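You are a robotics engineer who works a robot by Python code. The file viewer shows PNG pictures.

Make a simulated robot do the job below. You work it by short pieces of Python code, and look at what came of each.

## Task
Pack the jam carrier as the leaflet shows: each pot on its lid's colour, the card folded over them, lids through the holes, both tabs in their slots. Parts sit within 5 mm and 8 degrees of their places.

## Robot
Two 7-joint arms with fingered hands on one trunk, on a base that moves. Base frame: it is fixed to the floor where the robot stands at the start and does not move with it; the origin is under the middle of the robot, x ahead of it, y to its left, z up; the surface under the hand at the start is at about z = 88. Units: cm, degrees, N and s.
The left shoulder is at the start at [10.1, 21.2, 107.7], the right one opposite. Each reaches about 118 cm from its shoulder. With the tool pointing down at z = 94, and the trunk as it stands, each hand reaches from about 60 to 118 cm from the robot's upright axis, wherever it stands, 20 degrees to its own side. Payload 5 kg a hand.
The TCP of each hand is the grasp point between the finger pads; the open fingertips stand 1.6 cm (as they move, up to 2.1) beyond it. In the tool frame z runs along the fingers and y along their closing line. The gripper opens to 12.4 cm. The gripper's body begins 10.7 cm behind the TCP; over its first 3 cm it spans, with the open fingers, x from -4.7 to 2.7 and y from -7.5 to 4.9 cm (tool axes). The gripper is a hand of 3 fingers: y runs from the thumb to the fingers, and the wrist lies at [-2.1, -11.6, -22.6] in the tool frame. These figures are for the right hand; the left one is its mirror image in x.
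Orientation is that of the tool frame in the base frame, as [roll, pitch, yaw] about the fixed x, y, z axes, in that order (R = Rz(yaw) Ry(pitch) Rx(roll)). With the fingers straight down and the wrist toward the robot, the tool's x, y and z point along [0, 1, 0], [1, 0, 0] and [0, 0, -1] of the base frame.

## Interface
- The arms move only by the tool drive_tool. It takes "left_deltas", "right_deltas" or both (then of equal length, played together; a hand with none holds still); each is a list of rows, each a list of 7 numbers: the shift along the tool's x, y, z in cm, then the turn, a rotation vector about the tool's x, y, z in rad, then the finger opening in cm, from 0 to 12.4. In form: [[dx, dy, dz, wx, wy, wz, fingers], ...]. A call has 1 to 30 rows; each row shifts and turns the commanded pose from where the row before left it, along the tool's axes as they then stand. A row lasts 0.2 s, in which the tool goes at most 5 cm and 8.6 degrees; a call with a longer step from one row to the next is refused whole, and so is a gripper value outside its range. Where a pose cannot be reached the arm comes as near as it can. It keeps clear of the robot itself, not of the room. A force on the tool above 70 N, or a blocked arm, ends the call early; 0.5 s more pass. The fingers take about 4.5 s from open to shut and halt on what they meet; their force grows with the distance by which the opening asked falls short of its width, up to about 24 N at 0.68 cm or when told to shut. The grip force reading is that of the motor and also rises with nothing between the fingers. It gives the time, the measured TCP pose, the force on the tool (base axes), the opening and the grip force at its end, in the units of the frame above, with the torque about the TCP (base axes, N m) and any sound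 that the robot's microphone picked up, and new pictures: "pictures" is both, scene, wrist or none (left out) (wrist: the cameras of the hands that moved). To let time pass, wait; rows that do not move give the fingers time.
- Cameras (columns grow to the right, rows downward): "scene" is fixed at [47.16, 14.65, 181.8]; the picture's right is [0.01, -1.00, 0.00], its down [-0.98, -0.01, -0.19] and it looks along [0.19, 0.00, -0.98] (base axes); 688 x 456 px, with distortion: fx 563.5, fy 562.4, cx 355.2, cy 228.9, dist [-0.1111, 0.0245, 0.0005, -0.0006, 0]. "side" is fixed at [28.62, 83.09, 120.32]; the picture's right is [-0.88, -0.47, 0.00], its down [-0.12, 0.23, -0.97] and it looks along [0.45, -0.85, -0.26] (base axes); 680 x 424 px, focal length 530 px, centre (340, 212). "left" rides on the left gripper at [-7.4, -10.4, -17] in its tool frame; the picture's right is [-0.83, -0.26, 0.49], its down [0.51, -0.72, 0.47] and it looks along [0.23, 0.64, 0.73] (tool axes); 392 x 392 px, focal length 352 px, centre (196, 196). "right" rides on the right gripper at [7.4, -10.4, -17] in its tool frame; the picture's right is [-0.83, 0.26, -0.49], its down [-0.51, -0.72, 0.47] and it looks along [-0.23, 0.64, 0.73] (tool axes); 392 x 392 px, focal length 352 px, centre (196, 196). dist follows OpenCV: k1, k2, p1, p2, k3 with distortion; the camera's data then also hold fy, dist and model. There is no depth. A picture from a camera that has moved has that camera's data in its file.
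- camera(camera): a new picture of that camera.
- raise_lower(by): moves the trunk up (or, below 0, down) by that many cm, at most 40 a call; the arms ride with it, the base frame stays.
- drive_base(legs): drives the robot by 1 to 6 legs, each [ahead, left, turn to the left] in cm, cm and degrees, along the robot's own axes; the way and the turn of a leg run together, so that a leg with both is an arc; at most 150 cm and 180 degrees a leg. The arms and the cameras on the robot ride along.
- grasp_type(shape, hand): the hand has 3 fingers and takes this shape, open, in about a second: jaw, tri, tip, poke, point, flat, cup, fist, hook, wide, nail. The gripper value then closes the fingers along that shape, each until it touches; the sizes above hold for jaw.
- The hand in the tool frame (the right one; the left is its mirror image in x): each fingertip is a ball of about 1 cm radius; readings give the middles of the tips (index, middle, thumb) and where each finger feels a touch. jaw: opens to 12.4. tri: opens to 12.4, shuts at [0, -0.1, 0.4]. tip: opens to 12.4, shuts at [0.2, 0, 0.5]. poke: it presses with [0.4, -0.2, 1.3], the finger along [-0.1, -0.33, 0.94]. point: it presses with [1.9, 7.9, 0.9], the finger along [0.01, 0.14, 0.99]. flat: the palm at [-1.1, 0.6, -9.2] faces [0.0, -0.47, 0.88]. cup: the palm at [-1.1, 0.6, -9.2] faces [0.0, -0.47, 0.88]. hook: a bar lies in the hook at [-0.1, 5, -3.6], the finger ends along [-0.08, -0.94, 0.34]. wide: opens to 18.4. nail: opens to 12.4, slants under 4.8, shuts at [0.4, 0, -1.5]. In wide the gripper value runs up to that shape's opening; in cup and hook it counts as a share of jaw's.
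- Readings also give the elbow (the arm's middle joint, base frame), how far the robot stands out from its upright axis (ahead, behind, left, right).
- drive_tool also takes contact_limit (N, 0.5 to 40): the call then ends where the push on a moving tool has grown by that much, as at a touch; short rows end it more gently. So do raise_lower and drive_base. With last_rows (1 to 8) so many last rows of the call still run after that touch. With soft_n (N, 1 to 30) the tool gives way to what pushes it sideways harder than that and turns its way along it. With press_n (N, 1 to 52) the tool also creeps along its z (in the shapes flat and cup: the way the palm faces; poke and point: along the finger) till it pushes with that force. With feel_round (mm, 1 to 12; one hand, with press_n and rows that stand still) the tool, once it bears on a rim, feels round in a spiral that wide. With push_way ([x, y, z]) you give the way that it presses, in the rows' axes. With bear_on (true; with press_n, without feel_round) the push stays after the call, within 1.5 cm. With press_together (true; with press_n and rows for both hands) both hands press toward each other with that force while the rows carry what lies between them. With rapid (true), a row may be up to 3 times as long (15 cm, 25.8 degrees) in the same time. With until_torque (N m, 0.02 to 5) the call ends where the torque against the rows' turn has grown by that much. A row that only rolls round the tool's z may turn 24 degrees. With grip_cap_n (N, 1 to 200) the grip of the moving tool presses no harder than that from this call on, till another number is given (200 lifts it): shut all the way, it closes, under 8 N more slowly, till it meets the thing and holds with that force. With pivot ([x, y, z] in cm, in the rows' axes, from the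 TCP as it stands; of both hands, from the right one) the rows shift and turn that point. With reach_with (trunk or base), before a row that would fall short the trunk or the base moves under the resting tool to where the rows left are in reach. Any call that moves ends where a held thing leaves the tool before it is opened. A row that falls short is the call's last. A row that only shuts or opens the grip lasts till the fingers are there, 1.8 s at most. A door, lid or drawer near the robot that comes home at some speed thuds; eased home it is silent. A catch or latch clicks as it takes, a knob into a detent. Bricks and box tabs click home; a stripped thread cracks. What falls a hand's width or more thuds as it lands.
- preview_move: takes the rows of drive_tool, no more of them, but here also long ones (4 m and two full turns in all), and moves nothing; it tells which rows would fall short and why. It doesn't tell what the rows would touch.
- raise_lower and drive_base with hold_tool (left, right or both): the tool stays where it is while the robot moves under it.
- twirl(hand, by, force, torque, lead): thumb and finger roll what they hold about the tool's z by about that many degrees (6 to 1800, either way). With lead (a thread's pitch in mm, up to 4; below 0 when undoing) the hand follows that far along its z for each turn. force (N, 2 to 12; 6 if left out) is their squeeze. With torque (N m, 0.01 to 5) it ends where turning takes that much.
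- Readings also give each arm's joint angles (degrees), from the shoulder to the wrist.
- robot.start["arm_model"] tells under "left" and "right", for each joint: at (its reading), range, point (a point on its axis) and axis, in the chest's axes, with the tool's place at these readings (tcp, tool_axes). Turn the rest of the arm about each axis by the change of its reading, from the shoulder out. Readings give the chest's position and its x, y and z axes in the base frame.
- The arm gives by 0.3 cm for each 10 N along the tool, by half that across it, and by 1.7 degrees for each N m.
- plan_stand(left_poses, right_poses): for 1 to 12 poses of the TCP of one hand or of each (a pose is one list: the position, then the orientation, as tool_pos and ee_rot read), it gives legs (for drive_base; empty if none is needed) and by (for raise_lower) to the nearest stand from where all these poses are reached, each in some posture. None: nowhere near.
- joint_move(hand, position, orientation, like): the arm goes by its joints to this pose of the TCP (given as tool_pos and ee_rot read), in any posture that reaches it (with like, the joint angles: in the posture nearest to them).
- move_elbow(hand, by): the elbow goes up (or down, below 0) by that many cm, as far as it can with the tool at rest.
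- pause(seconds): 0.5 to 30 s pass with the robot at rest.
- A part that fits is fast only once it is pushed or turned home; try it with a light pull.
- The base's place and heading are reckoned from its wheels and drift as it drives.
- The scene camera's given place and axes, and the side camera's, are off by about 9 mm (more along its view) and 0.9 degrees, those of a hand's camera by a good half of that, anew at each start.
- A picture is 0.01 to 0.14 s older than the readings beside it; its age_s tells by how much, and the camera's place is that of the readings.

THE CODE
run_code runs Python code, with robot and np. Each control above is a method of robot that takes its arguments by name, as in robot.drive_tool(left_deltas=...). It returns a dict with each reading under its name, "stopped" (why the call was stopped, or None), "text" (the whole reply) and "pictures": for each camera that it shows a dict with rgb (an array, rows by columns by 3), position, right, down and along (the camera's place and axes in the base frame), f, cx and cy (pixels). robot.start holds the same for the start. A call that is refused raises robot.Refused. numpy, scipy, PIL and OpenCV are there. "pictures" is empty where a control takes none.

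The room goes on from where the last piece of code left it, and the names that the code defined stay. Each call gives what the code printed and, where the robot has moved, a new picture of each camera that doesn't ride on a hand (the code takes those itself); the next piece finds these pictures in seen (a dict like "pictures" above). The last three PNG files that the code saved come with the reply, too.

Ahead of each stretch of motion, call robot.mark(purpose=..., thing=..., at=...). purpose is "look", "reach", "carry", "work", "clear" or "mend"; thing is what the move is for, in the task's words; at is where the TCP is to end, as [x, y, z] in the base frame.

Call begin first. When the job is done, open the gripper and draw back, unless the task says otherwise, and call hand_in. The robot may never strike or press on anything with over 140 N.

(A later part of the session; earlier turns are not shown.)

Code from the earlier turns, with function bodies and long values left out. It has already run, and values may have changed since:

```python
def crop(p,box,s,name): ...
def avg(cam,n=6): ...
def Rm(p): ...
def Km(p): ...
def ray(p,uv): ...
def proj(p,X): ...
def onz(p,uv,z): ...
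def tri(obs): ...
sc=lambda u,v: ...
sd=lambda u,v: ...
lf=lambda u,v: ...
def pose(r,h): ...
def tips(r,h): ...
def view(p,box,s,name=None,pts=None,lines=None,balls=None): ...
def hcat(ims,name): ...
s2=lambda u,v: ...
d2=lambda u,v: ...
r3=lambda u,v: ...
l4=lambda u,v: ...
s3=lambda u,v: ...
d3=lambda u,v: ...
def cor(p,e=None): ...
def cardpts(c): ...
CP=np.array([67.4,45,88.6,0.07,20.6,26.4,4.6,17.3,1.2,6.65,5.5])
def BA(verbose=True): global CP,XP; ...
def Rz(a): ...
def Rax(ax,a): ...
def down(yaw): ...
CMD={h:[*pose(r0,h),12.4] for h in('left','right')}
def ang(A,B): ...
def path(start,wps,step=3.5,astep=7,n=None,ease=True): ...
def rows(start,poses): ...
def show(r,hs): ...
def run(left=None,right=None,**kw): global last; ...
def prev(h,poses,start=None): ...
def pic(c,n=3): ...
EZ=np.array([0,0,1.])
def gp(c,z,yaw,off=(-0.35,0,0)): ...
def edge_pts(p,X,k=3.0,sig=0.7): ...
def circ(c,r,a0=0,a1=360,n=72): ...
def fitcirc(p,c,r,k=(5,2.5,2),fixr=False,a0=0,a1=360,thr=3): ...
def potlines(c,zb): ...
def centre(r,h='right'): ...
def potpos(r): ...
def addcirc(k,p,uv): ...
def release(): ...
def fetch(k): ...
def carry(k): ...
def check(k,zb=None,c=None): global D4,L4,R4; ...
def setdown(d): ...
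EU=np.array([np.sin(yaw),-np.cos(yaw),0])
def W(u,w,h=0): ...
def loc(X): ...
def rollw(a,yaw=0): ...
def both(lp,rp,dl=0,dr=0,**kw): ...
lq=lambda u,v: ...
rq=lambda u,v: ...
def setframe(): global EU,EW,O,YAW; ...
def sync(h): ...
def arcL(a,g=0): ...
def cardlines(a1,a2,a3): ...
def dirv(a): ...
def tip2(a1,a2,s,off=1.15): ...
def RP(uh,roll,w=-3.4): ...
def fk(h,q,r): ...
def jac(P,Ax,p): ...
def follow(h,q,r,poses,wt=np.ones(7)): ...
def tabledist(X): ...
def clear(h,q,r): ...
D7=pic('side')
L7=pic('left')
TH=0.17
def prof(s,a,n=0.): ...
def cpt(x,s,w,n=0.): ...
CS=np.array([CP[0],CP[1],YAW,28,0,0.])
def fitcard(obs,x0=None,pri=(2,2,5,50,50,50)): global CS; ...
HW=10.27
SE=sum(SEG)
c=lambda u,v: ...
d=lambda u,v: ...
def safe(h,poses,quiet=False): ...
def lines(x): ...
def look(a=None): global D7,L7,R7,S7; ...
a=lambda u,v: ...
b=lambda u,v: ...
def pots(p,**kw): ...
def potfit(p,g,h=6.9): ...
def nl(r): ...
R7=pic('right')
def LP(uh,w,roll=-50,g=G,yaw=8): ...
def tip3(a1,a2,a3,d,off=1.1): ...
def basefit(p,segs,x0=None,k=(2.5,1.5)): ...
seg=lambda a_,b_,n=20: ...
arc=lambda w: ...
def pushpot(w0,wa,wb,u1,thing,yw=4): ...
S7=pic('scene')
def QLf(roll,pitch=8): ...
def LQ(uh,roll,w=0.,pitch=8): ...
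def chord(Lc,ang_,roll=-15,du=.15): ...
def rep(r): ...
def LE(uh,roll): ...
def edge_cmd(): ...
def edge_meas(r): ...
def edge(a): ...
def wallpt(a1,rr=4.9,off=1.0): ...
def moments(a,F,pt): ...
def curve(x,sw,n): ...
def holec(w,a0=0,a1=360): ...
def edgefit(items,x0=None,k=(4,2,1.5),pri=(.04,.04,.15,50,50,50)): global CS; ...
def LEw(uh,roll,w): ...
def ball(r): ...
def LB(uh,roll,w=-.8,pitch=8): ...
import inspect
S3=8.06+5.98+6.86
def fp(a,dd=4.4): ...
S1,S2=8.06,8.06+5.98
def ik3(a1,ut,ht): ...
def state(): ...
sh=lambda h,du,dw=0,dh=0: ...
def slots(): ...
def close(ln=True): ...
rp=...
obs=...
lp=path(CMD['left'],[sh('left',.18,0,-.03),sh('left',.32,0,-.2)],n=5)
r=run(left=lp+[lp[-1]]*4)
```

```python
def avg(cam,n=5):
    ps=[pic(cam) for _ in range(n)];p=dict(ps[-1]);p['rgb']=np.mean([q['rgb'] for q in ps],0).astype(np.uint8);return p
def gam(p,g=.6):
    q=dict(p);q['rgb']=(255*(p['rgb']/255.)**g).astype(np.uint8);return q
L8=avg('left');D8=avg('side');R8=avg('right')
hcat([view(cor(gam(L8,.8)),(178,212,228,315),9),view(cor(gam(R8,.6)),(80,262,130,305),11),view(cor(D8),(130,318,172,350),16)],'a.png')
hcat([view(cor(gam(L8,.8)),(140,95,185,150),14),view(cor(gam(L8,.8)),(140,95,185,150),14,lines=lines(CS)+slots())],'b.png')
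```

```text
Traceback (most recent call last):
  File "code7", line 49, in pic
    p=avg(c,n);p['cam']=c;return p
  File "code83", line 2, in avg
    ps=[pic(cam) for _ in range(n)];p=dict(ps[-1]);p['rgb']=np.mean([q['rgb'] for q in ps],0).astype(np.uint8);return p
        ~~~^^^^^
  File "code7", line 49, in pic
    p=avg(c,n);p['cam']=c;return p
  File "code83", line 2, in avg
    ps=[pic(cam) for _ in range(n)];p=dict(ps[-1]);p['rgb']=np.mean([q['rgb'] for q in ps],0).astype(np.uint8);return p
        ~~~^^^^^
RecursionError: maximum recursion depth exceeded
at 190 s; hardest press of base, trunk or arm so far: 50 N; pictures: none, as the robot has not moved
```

```python
def avg(cam,n=5):
    ps=[robot.camera(camera=cam)['pictures'][cam] for _ in range(n)];p=dict(ps[-1]);p['rgb']=np.mean([q['rgb'] for q in ps],0).astype(np.uint8);return p
L8=pic('left',8);D8=pic('side',8);R8=pic('right',8)
hcat([view(cor(gam(L8,.8)),(178,212,228,315),9),view(cor(gam(R8,.6)),(80,262,130,305),11),view(cor(D8),(130,318,172,350),16)],'a.png')
hcat([view(cor(gam(L8,.8)),(140,95,185,150),14),view(cor(gam(L8,.8)),(140,95,185,150),14,lines=lines(CS)+slots())],'b.png')
```

```text
at 190 s; hardest press of base, trunk or arm so far: 50 N; pictures: a.png, b.png
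```

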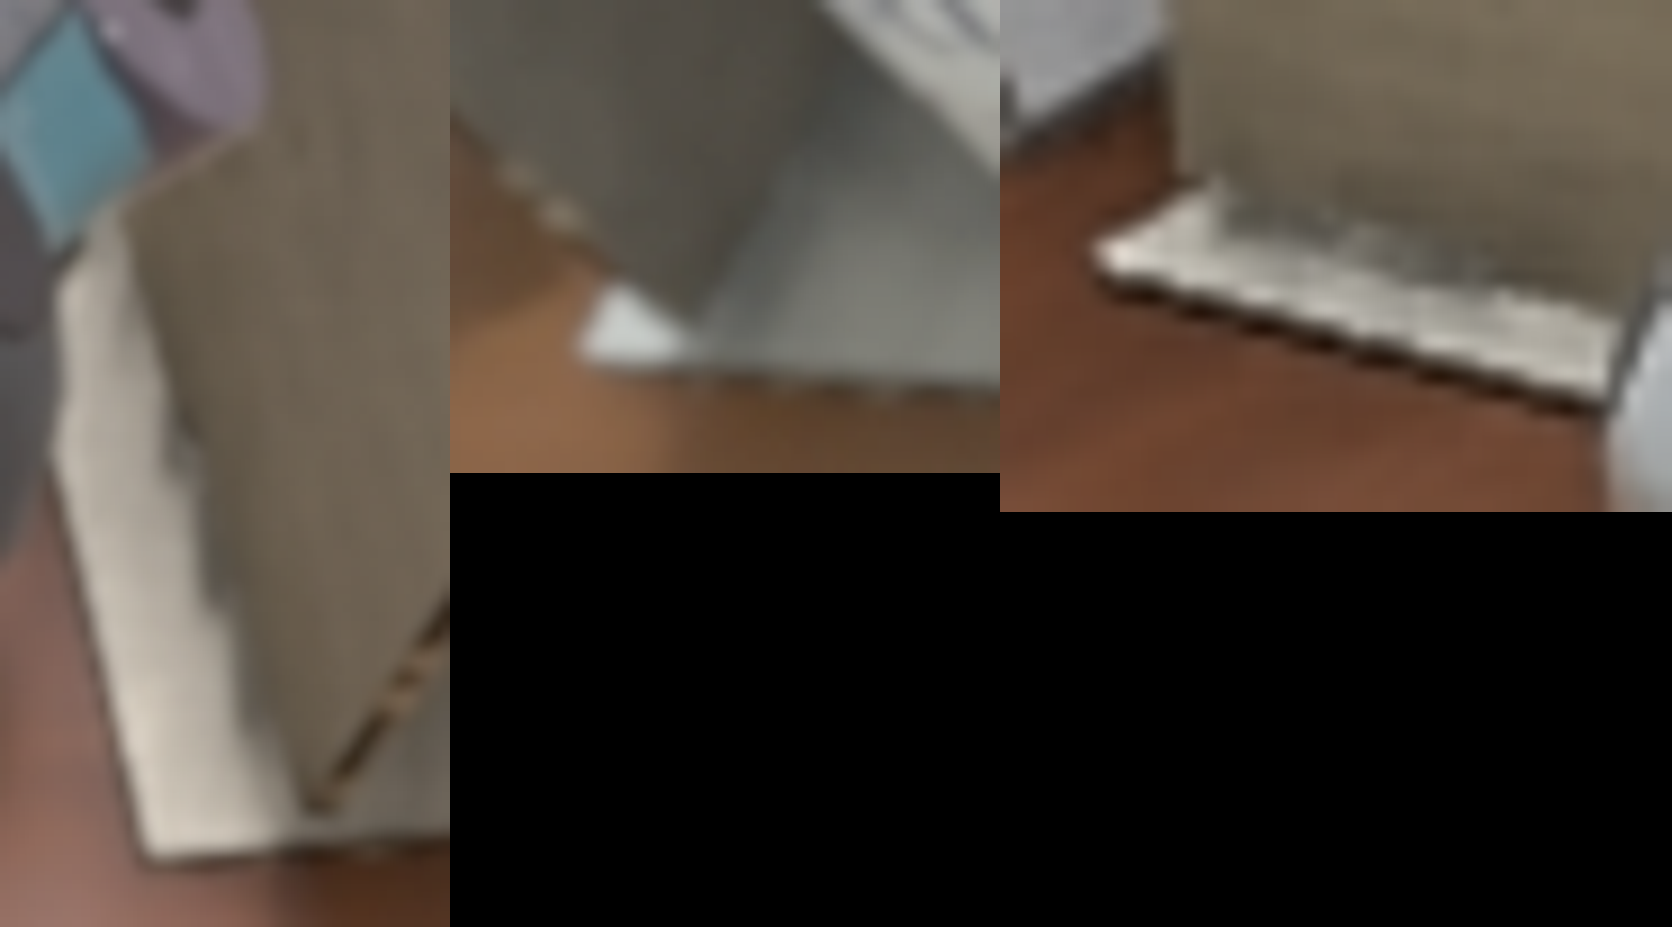

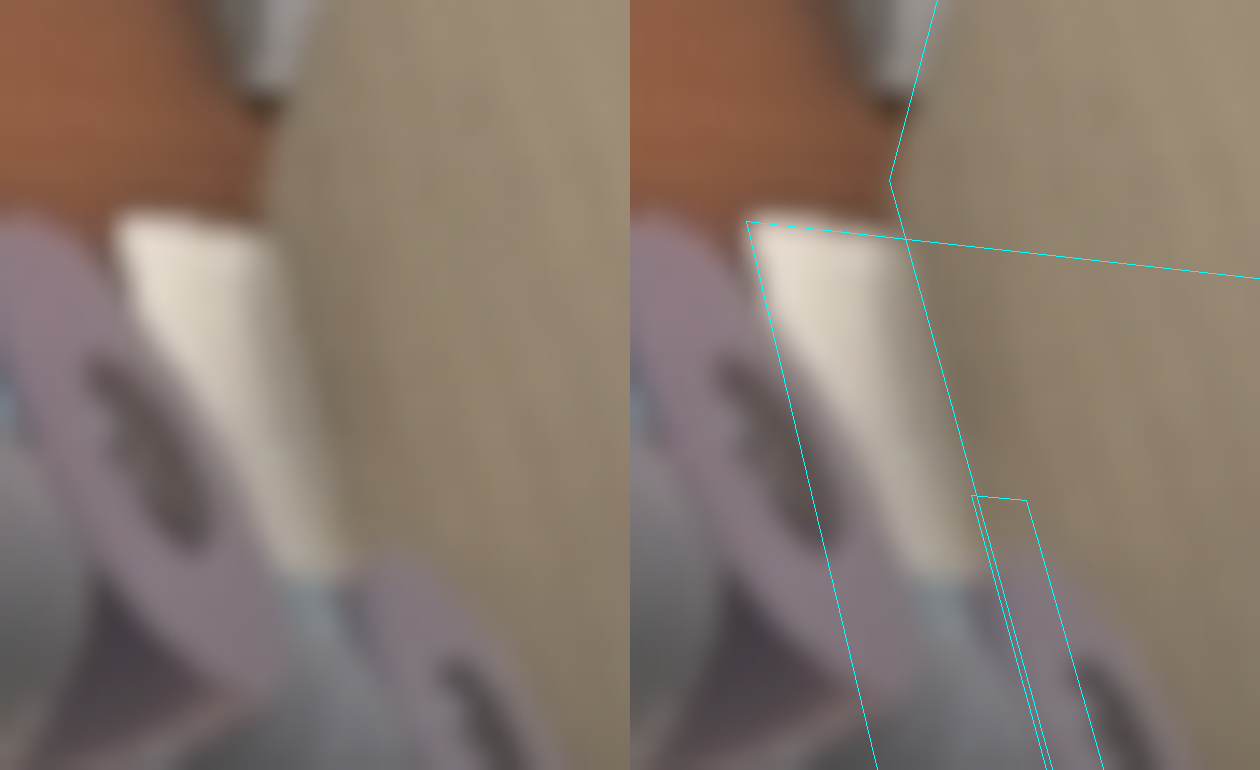

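```python
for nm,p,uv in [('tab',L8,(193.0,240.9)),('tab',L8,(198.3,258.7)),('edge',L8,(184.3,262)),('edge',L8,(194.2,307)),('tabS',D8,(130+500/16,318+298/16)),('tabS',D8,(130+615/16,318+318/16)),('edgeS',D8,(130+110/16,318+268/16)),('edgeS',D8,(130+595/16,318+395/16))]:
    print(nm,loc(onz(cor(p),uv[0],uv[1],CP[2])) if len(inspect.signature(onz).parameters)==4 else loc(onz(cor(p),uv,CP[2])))
```

```text
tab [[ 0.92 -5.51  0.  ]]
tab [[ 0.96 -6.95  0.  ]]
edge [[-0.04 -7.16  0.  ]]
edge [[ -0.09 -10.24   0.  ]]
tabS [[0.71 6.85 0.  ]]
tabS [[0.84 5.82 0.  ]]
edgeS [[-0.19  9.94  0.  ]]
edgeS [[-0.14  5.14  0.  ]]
at 190 s; hardest press of base, trunk or arm so far: 50 N; pictures: none, as the robot has not moved
```

```python
lp=path(CMD['left'],[sh('left',.15,0,-.04)],n=3)
r=run(left=lp+[lp[-1]]*4);rep(r);state()
look((90.5,89,90.5))
def close2():
    hcat([view(cor(gam(L7,.8)),(175,212,228,315),8.5),view(cor(gam(R7,.6)),(80,262,130,305),11),view(cor(D7),(130,318,172,350),16)],'a.png')
close();close2()
```

```text
t 191.2 stopped None {'left_touch': [[-2.56, 8.5, 0.81], None, None], 'right_touch': [[2.44, 8.51, 0.7], None, None], 'heard': 'click, click'}
left [59.89 41.37 89.27] err [-0.33  0.5  -0.04] 0.99 F [-1.4, 5.9, 1.4] T [-0.09, -0.12, 0.51] w 0.02 gf 0.1 tips [[-1.81, 7.68, 0.02], [1.34, -0.92, -6.86], [-2.29, 3.65, -3.26]] J [16.9, 72.5, 26.9, 115.6, 98.9, -49.6, 34.5]
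F local [-6.11 -1.03  1.23] tip [ 0.3  -1.06  2.46] ['heard: click, click']
tab [1.   0.01] c3 [1.13 6.08] ball [ 0.21 -1.05  2.61] cmd [ 0.61 -1.25  2.58]
left tips [[0.3, -1.06, 2.46], [-6.4, -10.02, 4.94], [-1.52, -5.19, 5.07]] touch [array([ 1.35, -0.19,  2.46]), None, None] F [-6.11 -1.03  1.23]
right tips [[9.3, -1.63, 3.6], [17.13, -10.15, 4.85], [11.78, -5.65, 5.78]] touch [array([ 8.38, -0.88,  3.67]), None, None] F [ 4.8  -1.07  0.08]
at 191 s; hardest press of base, trunk or arm so far: 50 N; pictures: scene, side, b.png, a.png
```

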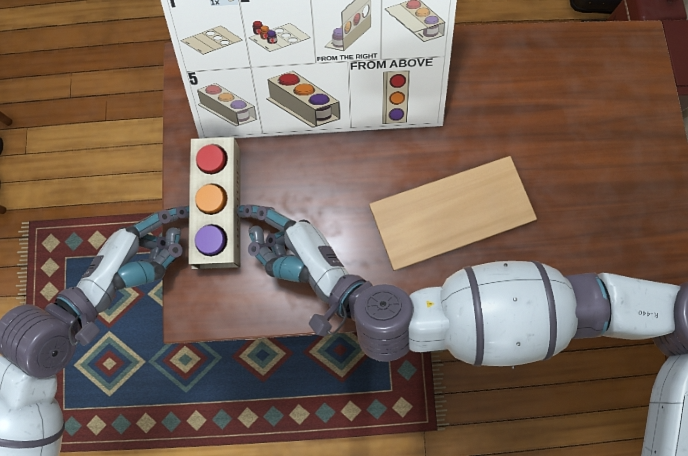

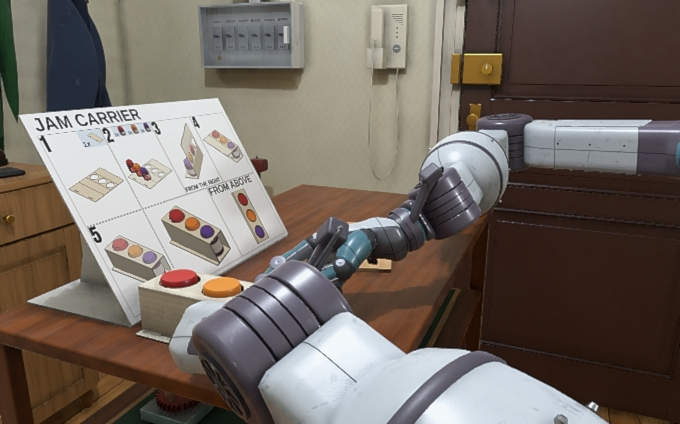

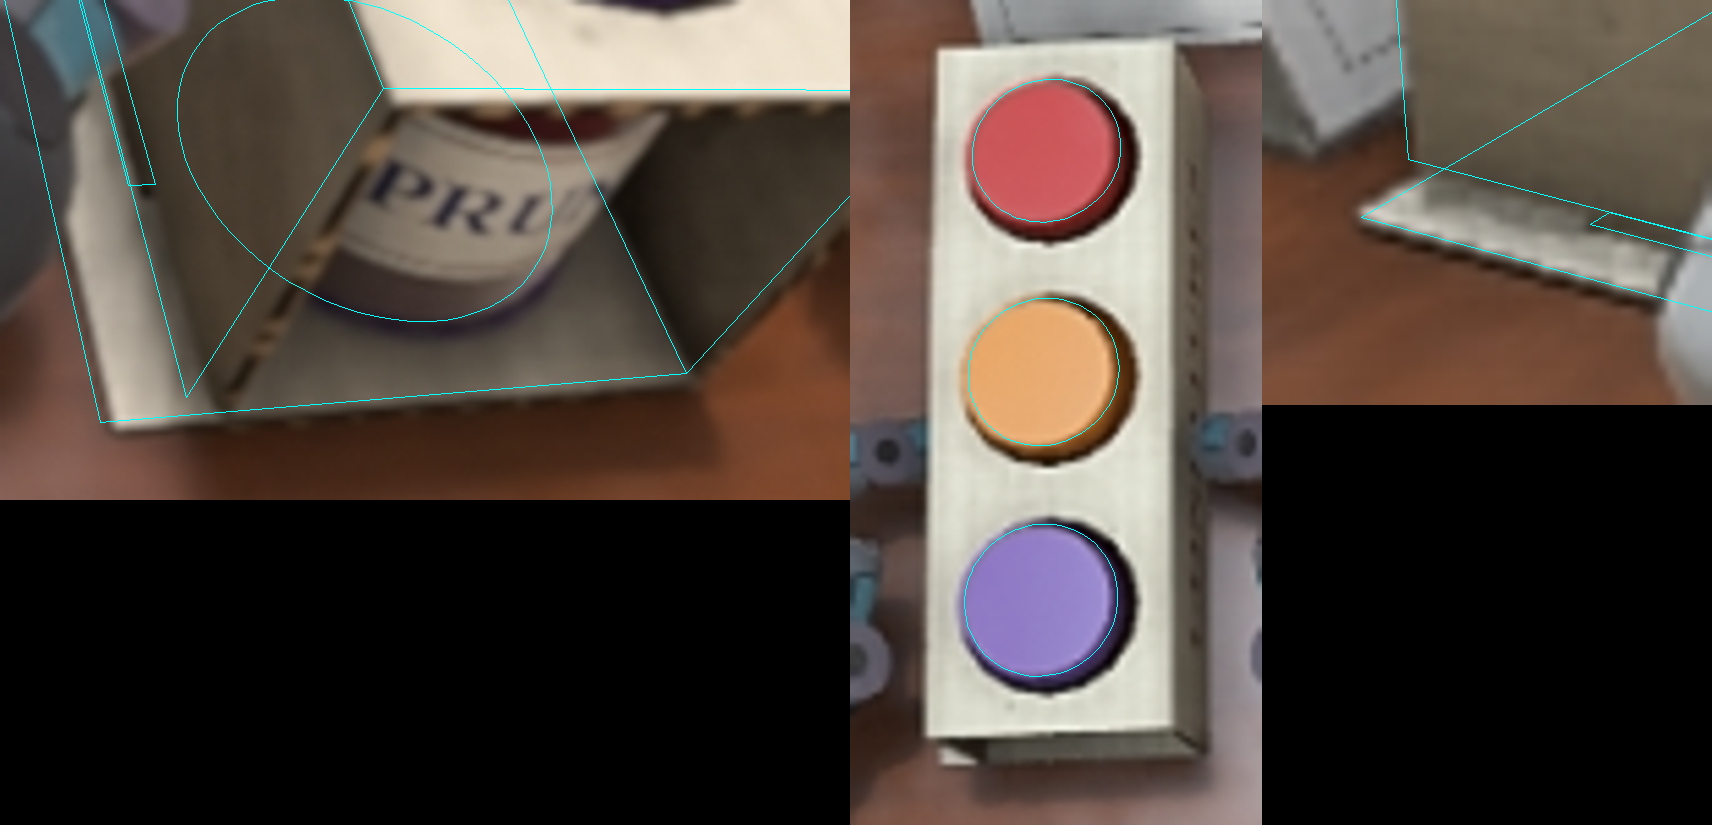

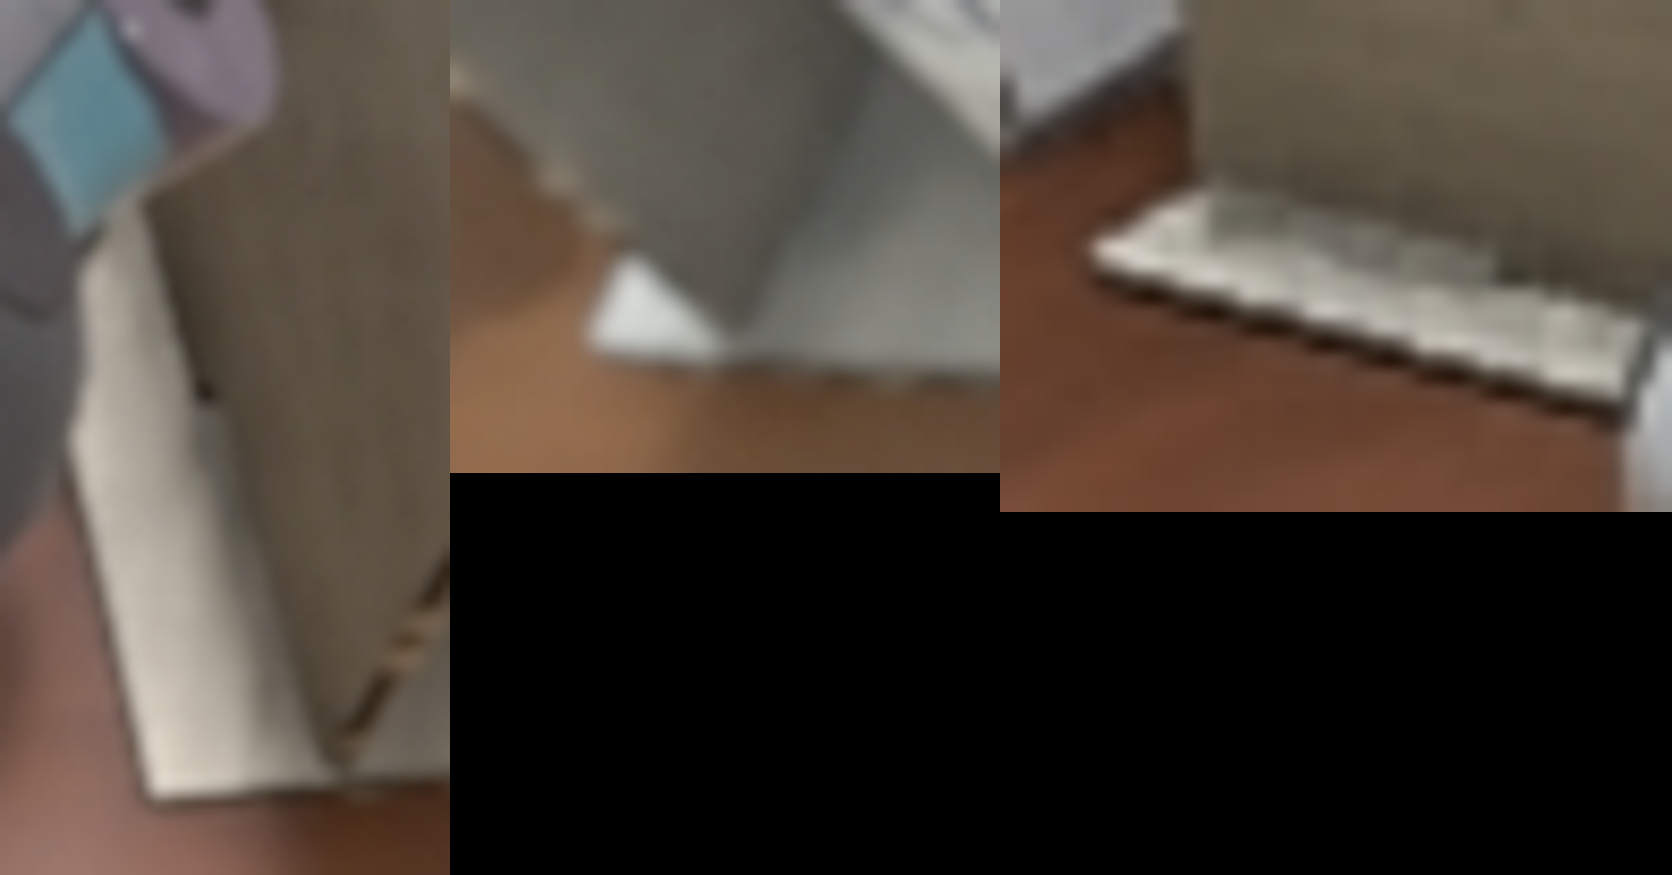

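```python
Lb,Db,Rb=L7,D7,R7
lp=path(CMD['left'],[sh('left',-.03,0,.25)],n=3)
robot.mark(purpose='work',thing='card: light pull on the tabs',at=list(lp[-1][0]))
r=run(left=lp+[lp[-1]]*3);rep(r);state()
look();close();close2()
```

```text
t 192.5 stopped None {'left_touch': [[-2.55, 8.68, 0.77], None, None], 'right_touch': [[2.53, 8.61, 0.66], None, None]}
left [59.82 41.45 89.54] err [-0.39  0.55 -0.02] 1.02 F [1.3, 5.1, -1.2] T [-0.05, 0.12, 0.41] w 11.89 gf 0.0 tips [[-1.91, 7.83, -0.08], [1.34, -0.92, -6.86], [-2.29, 3.65, -3.26]] J [17.0, 72.9, 26.8, 115.5, 99.1, -50.0, 34.7]
F local [-4.98  1.28 -1.03] tip [ 0.21 -0.97  2.83] []
tab [1.   0.01] c3 [1.13 6.08] ball [ 0.13 -1.1   2.84] cmd [ 0.58 -1.25  2.83]
left tips [[0.21, -0.97, 2.83], [-6.46, -10.06, 5.25], [-1.59, -5.24, 5.33]] touch [array([ 1.22, -0.07,  2.69]), None, None] F [-4.98  1.28 -1.03]
right tips [[9.32, -1.62, 3.63], [17.14, -10.17, 4.85], [11.8, -5.65, 5.8]] touch [array([ 8.39, -0.77,  3.8 ]), None, None] F [ 5.17 -0.94  0.46]
at 193 s; hardest press of base, trunk or arm so far: 50 N; pictures: scene, side, b.png, a.png
```

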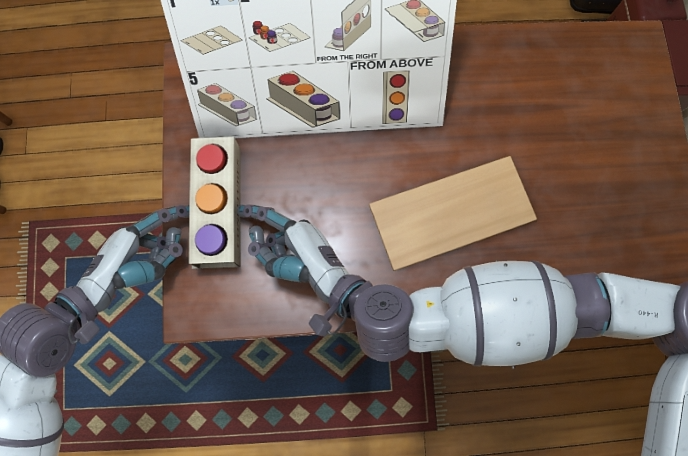

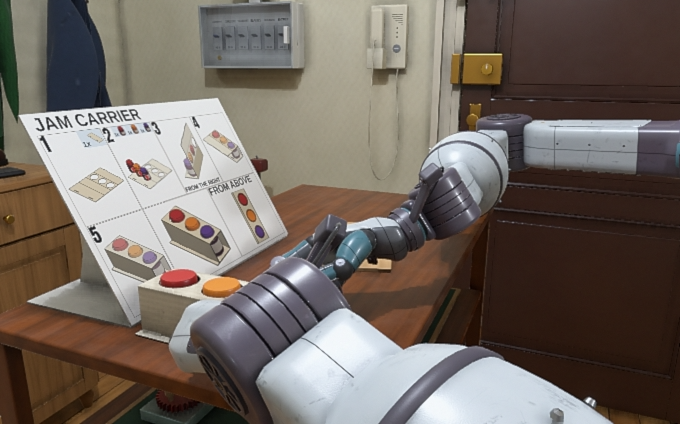

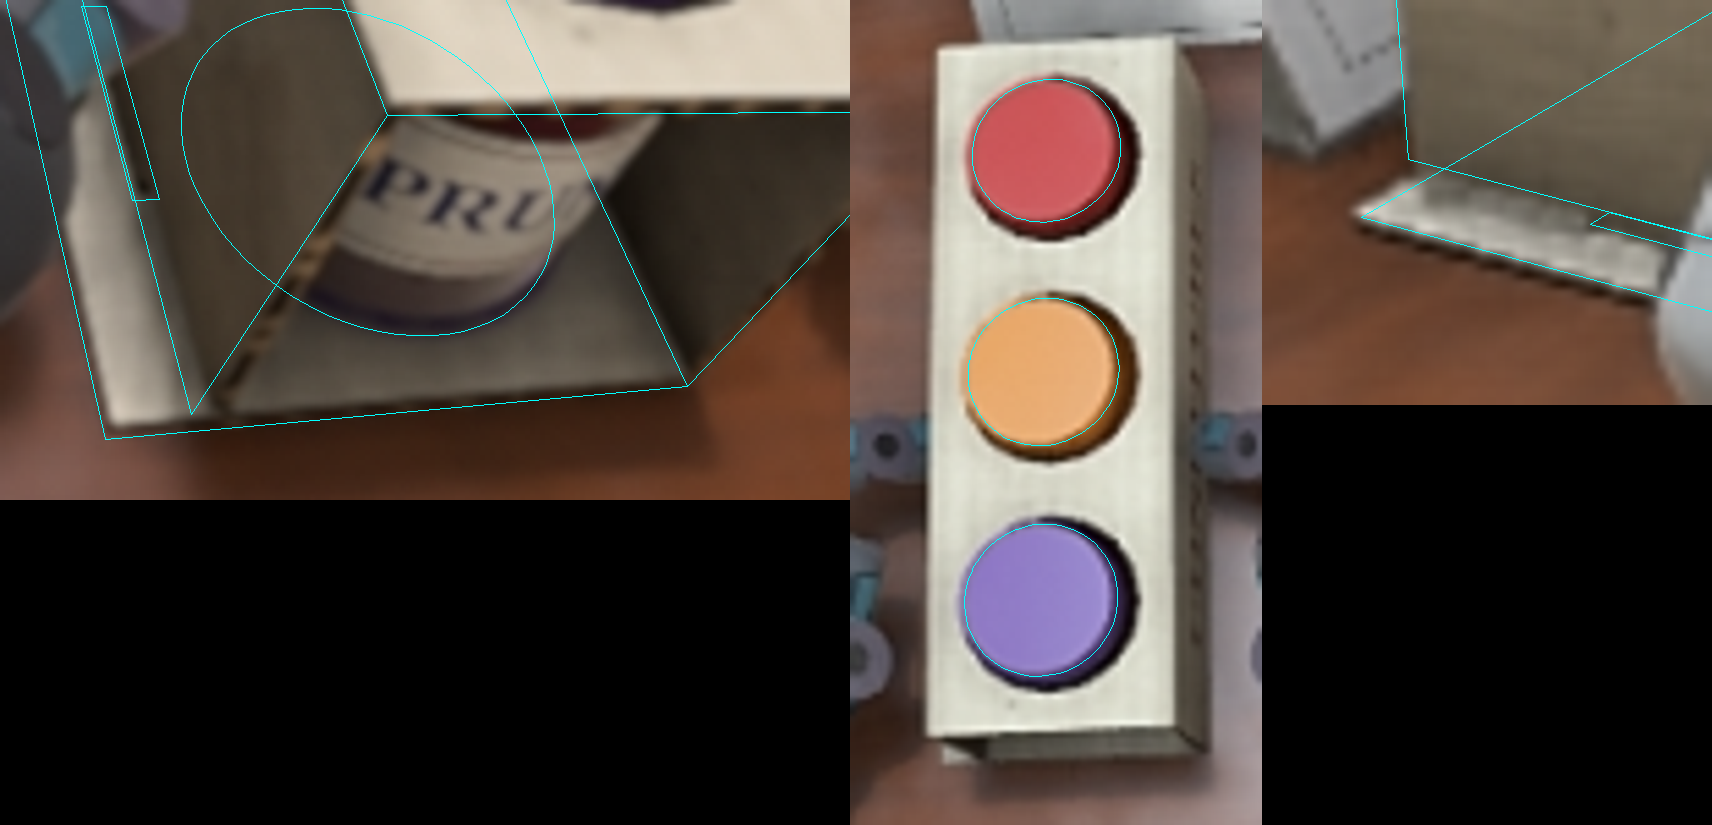

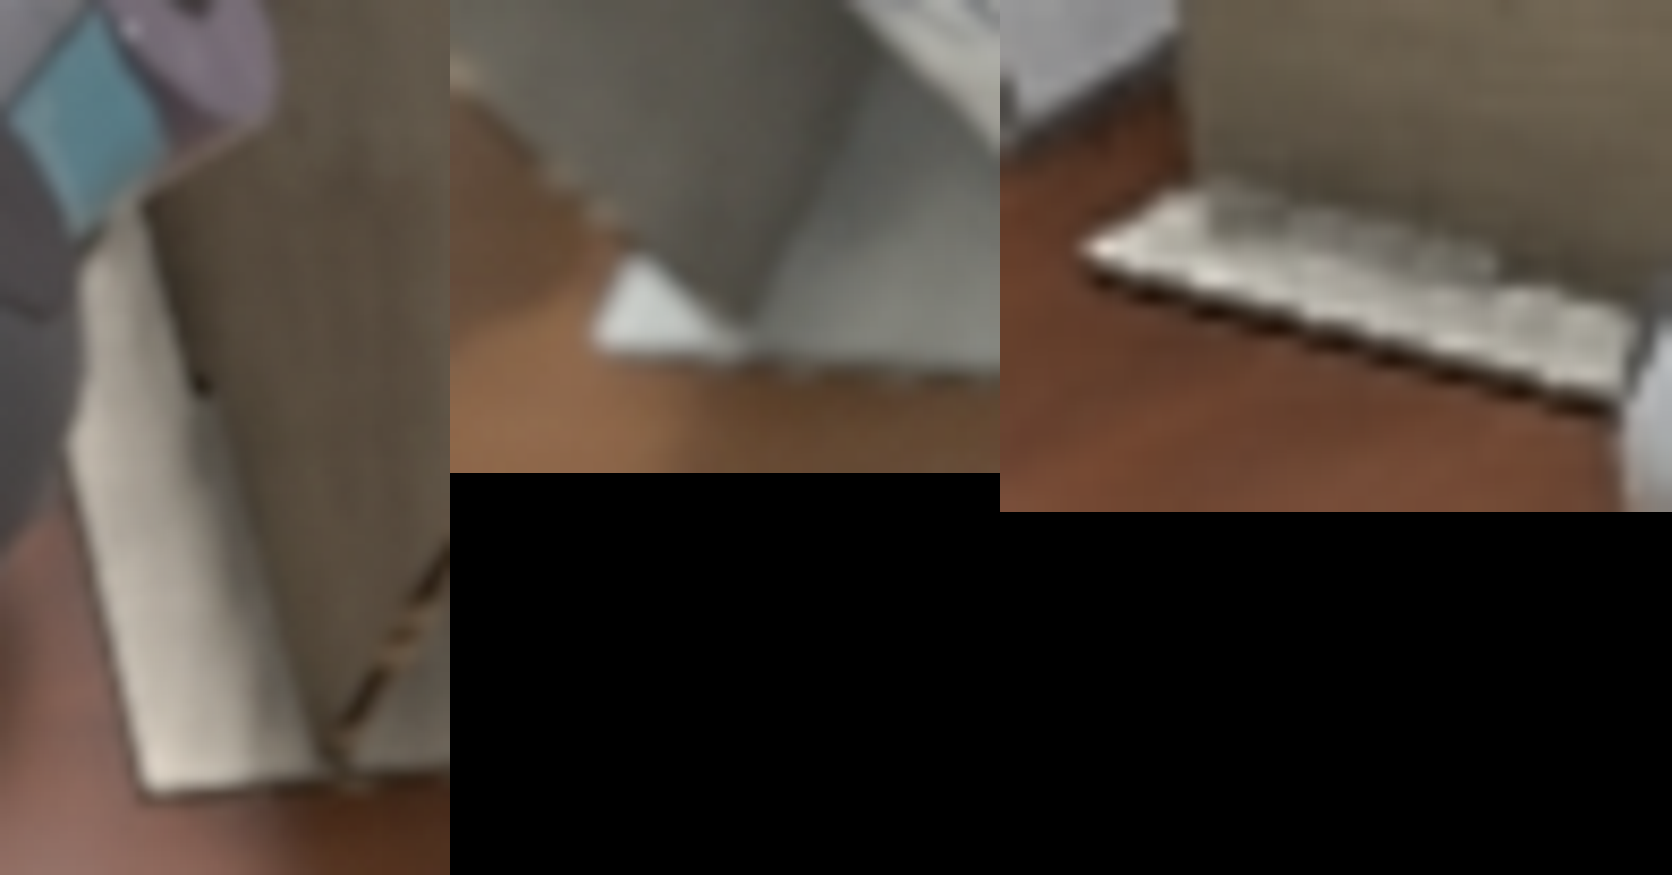

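```python
lp=path(CMD['left'],[sh('left',-.5,0,-.05),sh('left',-1.3,0,0)],n=7)
rp=path(CMD['right'],[sh('right',.3),sh('right',.9)],n=7)
robot.mark(purpose='clear',thing='jam carrier',at=list(lp[-1][0]))
r=both(lp+[lp[-1]]*2,rp);rep(r)
look(CS[3:])
```

```text
t 194.5 stopped None {}
left [59.71 42.5  89.37] err [-0.42  0.3  -0.19] 0.3 F [0.7, 0.9, 0.3] T [0.0, -0.02, 0.03] w 0.0 gf 0.0 tips [[-1.92, 7.73, -0.05], [1.34, -0.92, -6.86], [-2.29, 3.65, -3.26]] J [17.3, 72.1, 27.5, 114.1, 100.8, -51.5, 31.8]
right [60.09 29.42 90.3 ] err [ 0.06 -0.07  0.13] 0.3 F [-0.2, 0.6, -0.5] T [0.0, 0.01, 0.02] w 11.9 gf 0.1 tips [[1.89, 7.66, 0.09], [-1.44, -0.94, -7.02], [2.31, 3.68, -3.22]] J [123.6, 21.2, -95.1, 116.0, 29.0, -45.8, 134.9]
F local [-0.07 -0.12 -0.17] tip [-0.68 -1.13  2.66] []
at 195 s; hardest press of base, trunk or arm so far: 50 N; pictures: scene, side, a.png, b.png
```

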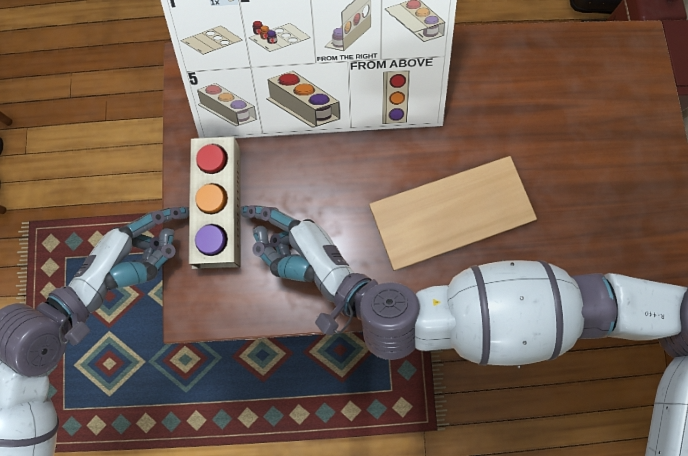

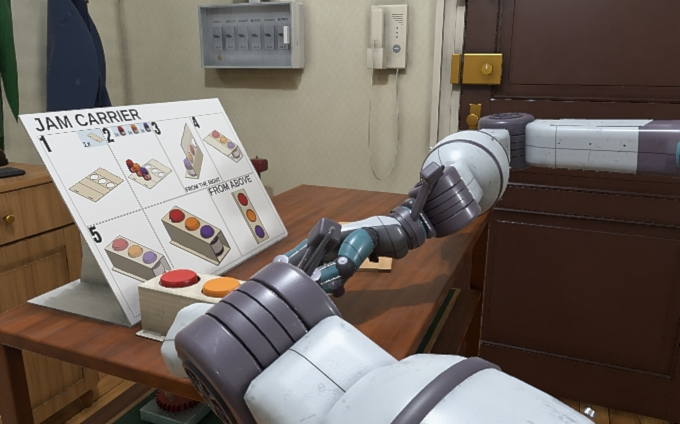

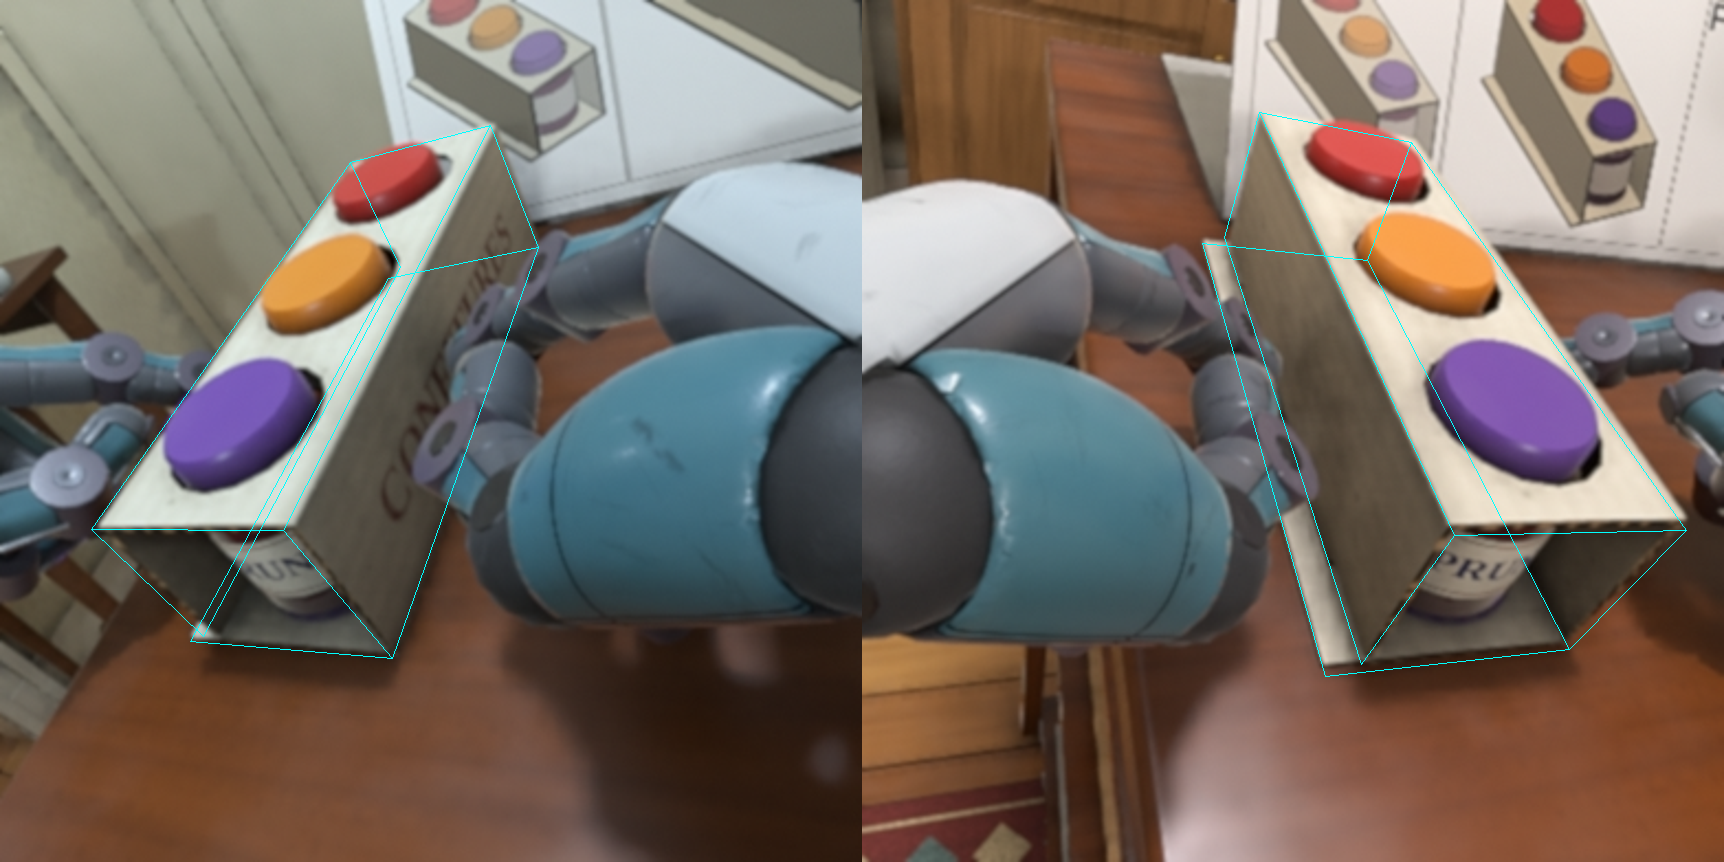

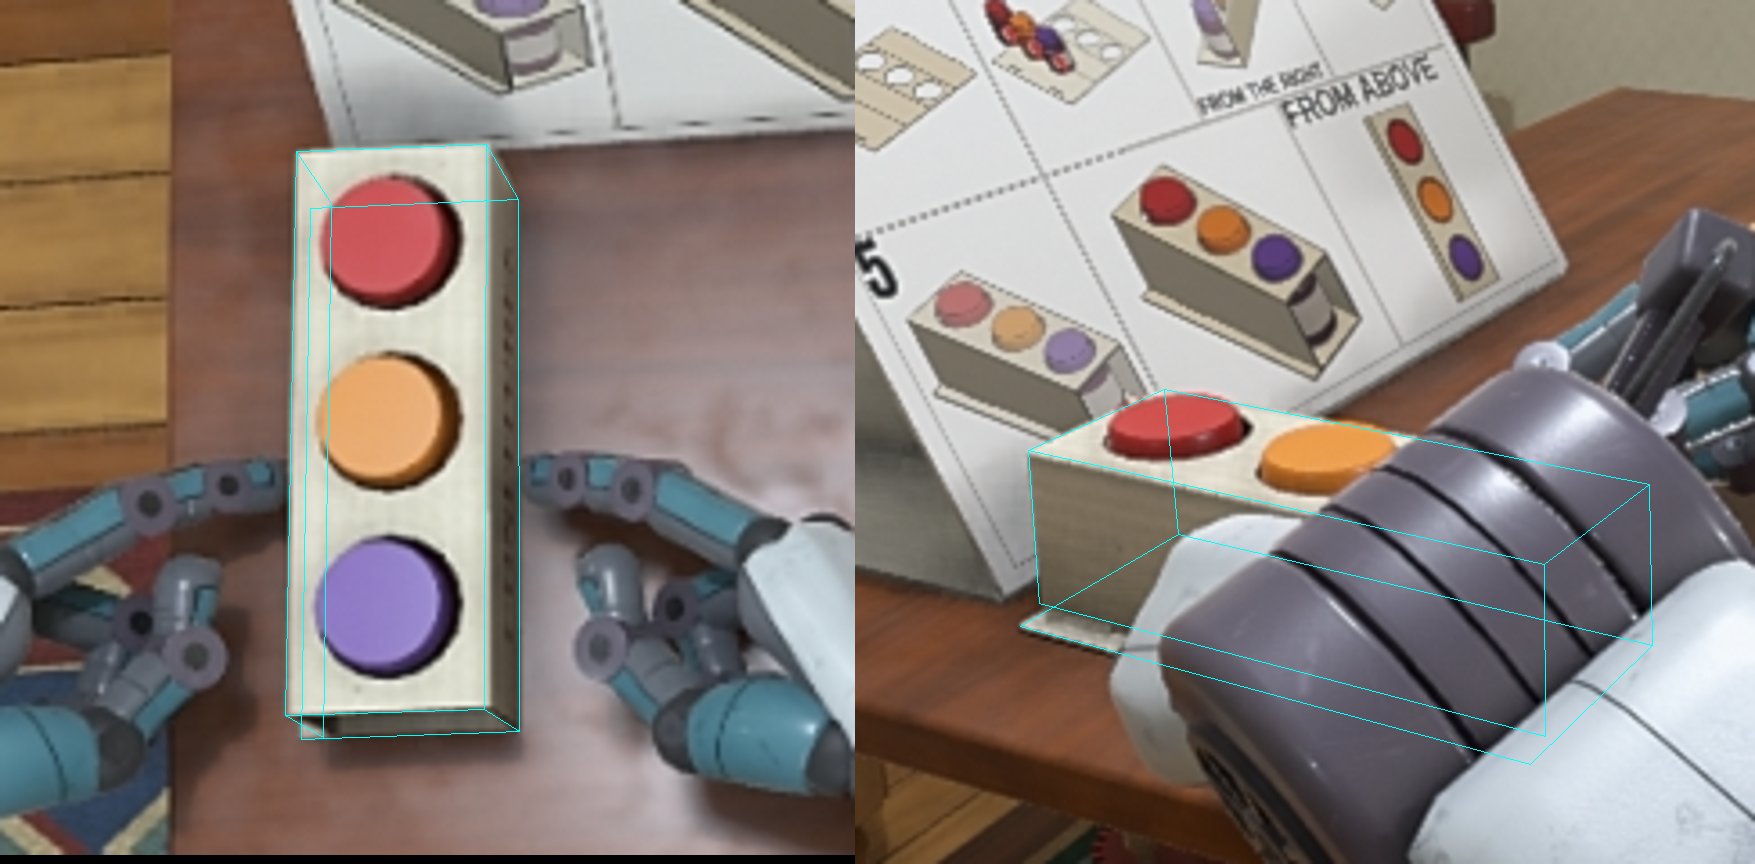

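```python
obs=[(S7,a(296,150),(S3,HW,TH)),(S7,a(490,143),(S2,HW,TH)),(S7,a(286,711),(S3,-HW,TH)),(S7,a(490,705),(S2,-HW,TH)),(S7,a(521,728),(S1,-HW,TH)),(S7,a(301,735),(0,-HW,0)),
(L7,d(1368,656),(SE,-HW,TH)),(L7,d(1258,111),(S3,HW,TH)),(L7,d(1451,526),(S3,-HW,TH)),(L7,d(1686,519),(S2,-HW,TH)),(L7,d(1571,647),(S1,-HW,TH/2)),(L7,d(1323,664),(0,-HW,0)),
(D7,b(1027,452),(S3,HW,TH)),(D7,b(1019,626),(0,HW,0)),(R7,c(97,526),(S3,-HW,TH)),(R7,c(296,528),(S2,-HW,TH)),(R7,c(191,637),(0,-HW,0)),(R7,c(397,658),(S1,-HW,TH/2)),(R7,c(492,126),(S2,HW,TH)),(R7,c(350,161),(S3,HW,TH))]
fitcard(obs,x0=np.r_[CS[:3],90,90,90])
ex=[circ(W(4.64,w,6.9),2.17) for w in(-6.62,0,6.62)]
hcat([view(cor(S7),(175,130,250,280),5.5,lines=ex),view(cor(L7),(170,40,380,310),3,lines=ex+[circ(W(4.64,-6.62,0),2.7)]),view(cor(R7),(30,50,240,310),3,lines=ex+[circ(W(4.64,-6.62,0),2.7)])],'a.png')
view(D7,(15,90,295,335),5,'b.png');pass
```

```text
card [68.86 41.38  3.96 90.69 88.59 91.99] res [ 0.11 -0.69 -0.34 -0.77  0.13  0.02 -0.46 -0.26 -0.08 -0.23  0.2  -0.02  0.09  1.82  0.22 -0.16  0.94  1.81 -0.13  2.69 -1.69 -1.08  1.25  2.22 -0.7  -0.43
 -0.5  -0.64 -0.73 -0.33 -2.77 -1.63  0.71 -0.28 -0.48 -2.48  0.67 -1.43  0.9   0.13]
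at 195 s; hardest press of base, trunk or arm so far: 50 N; pictures: a.png, b.png
```

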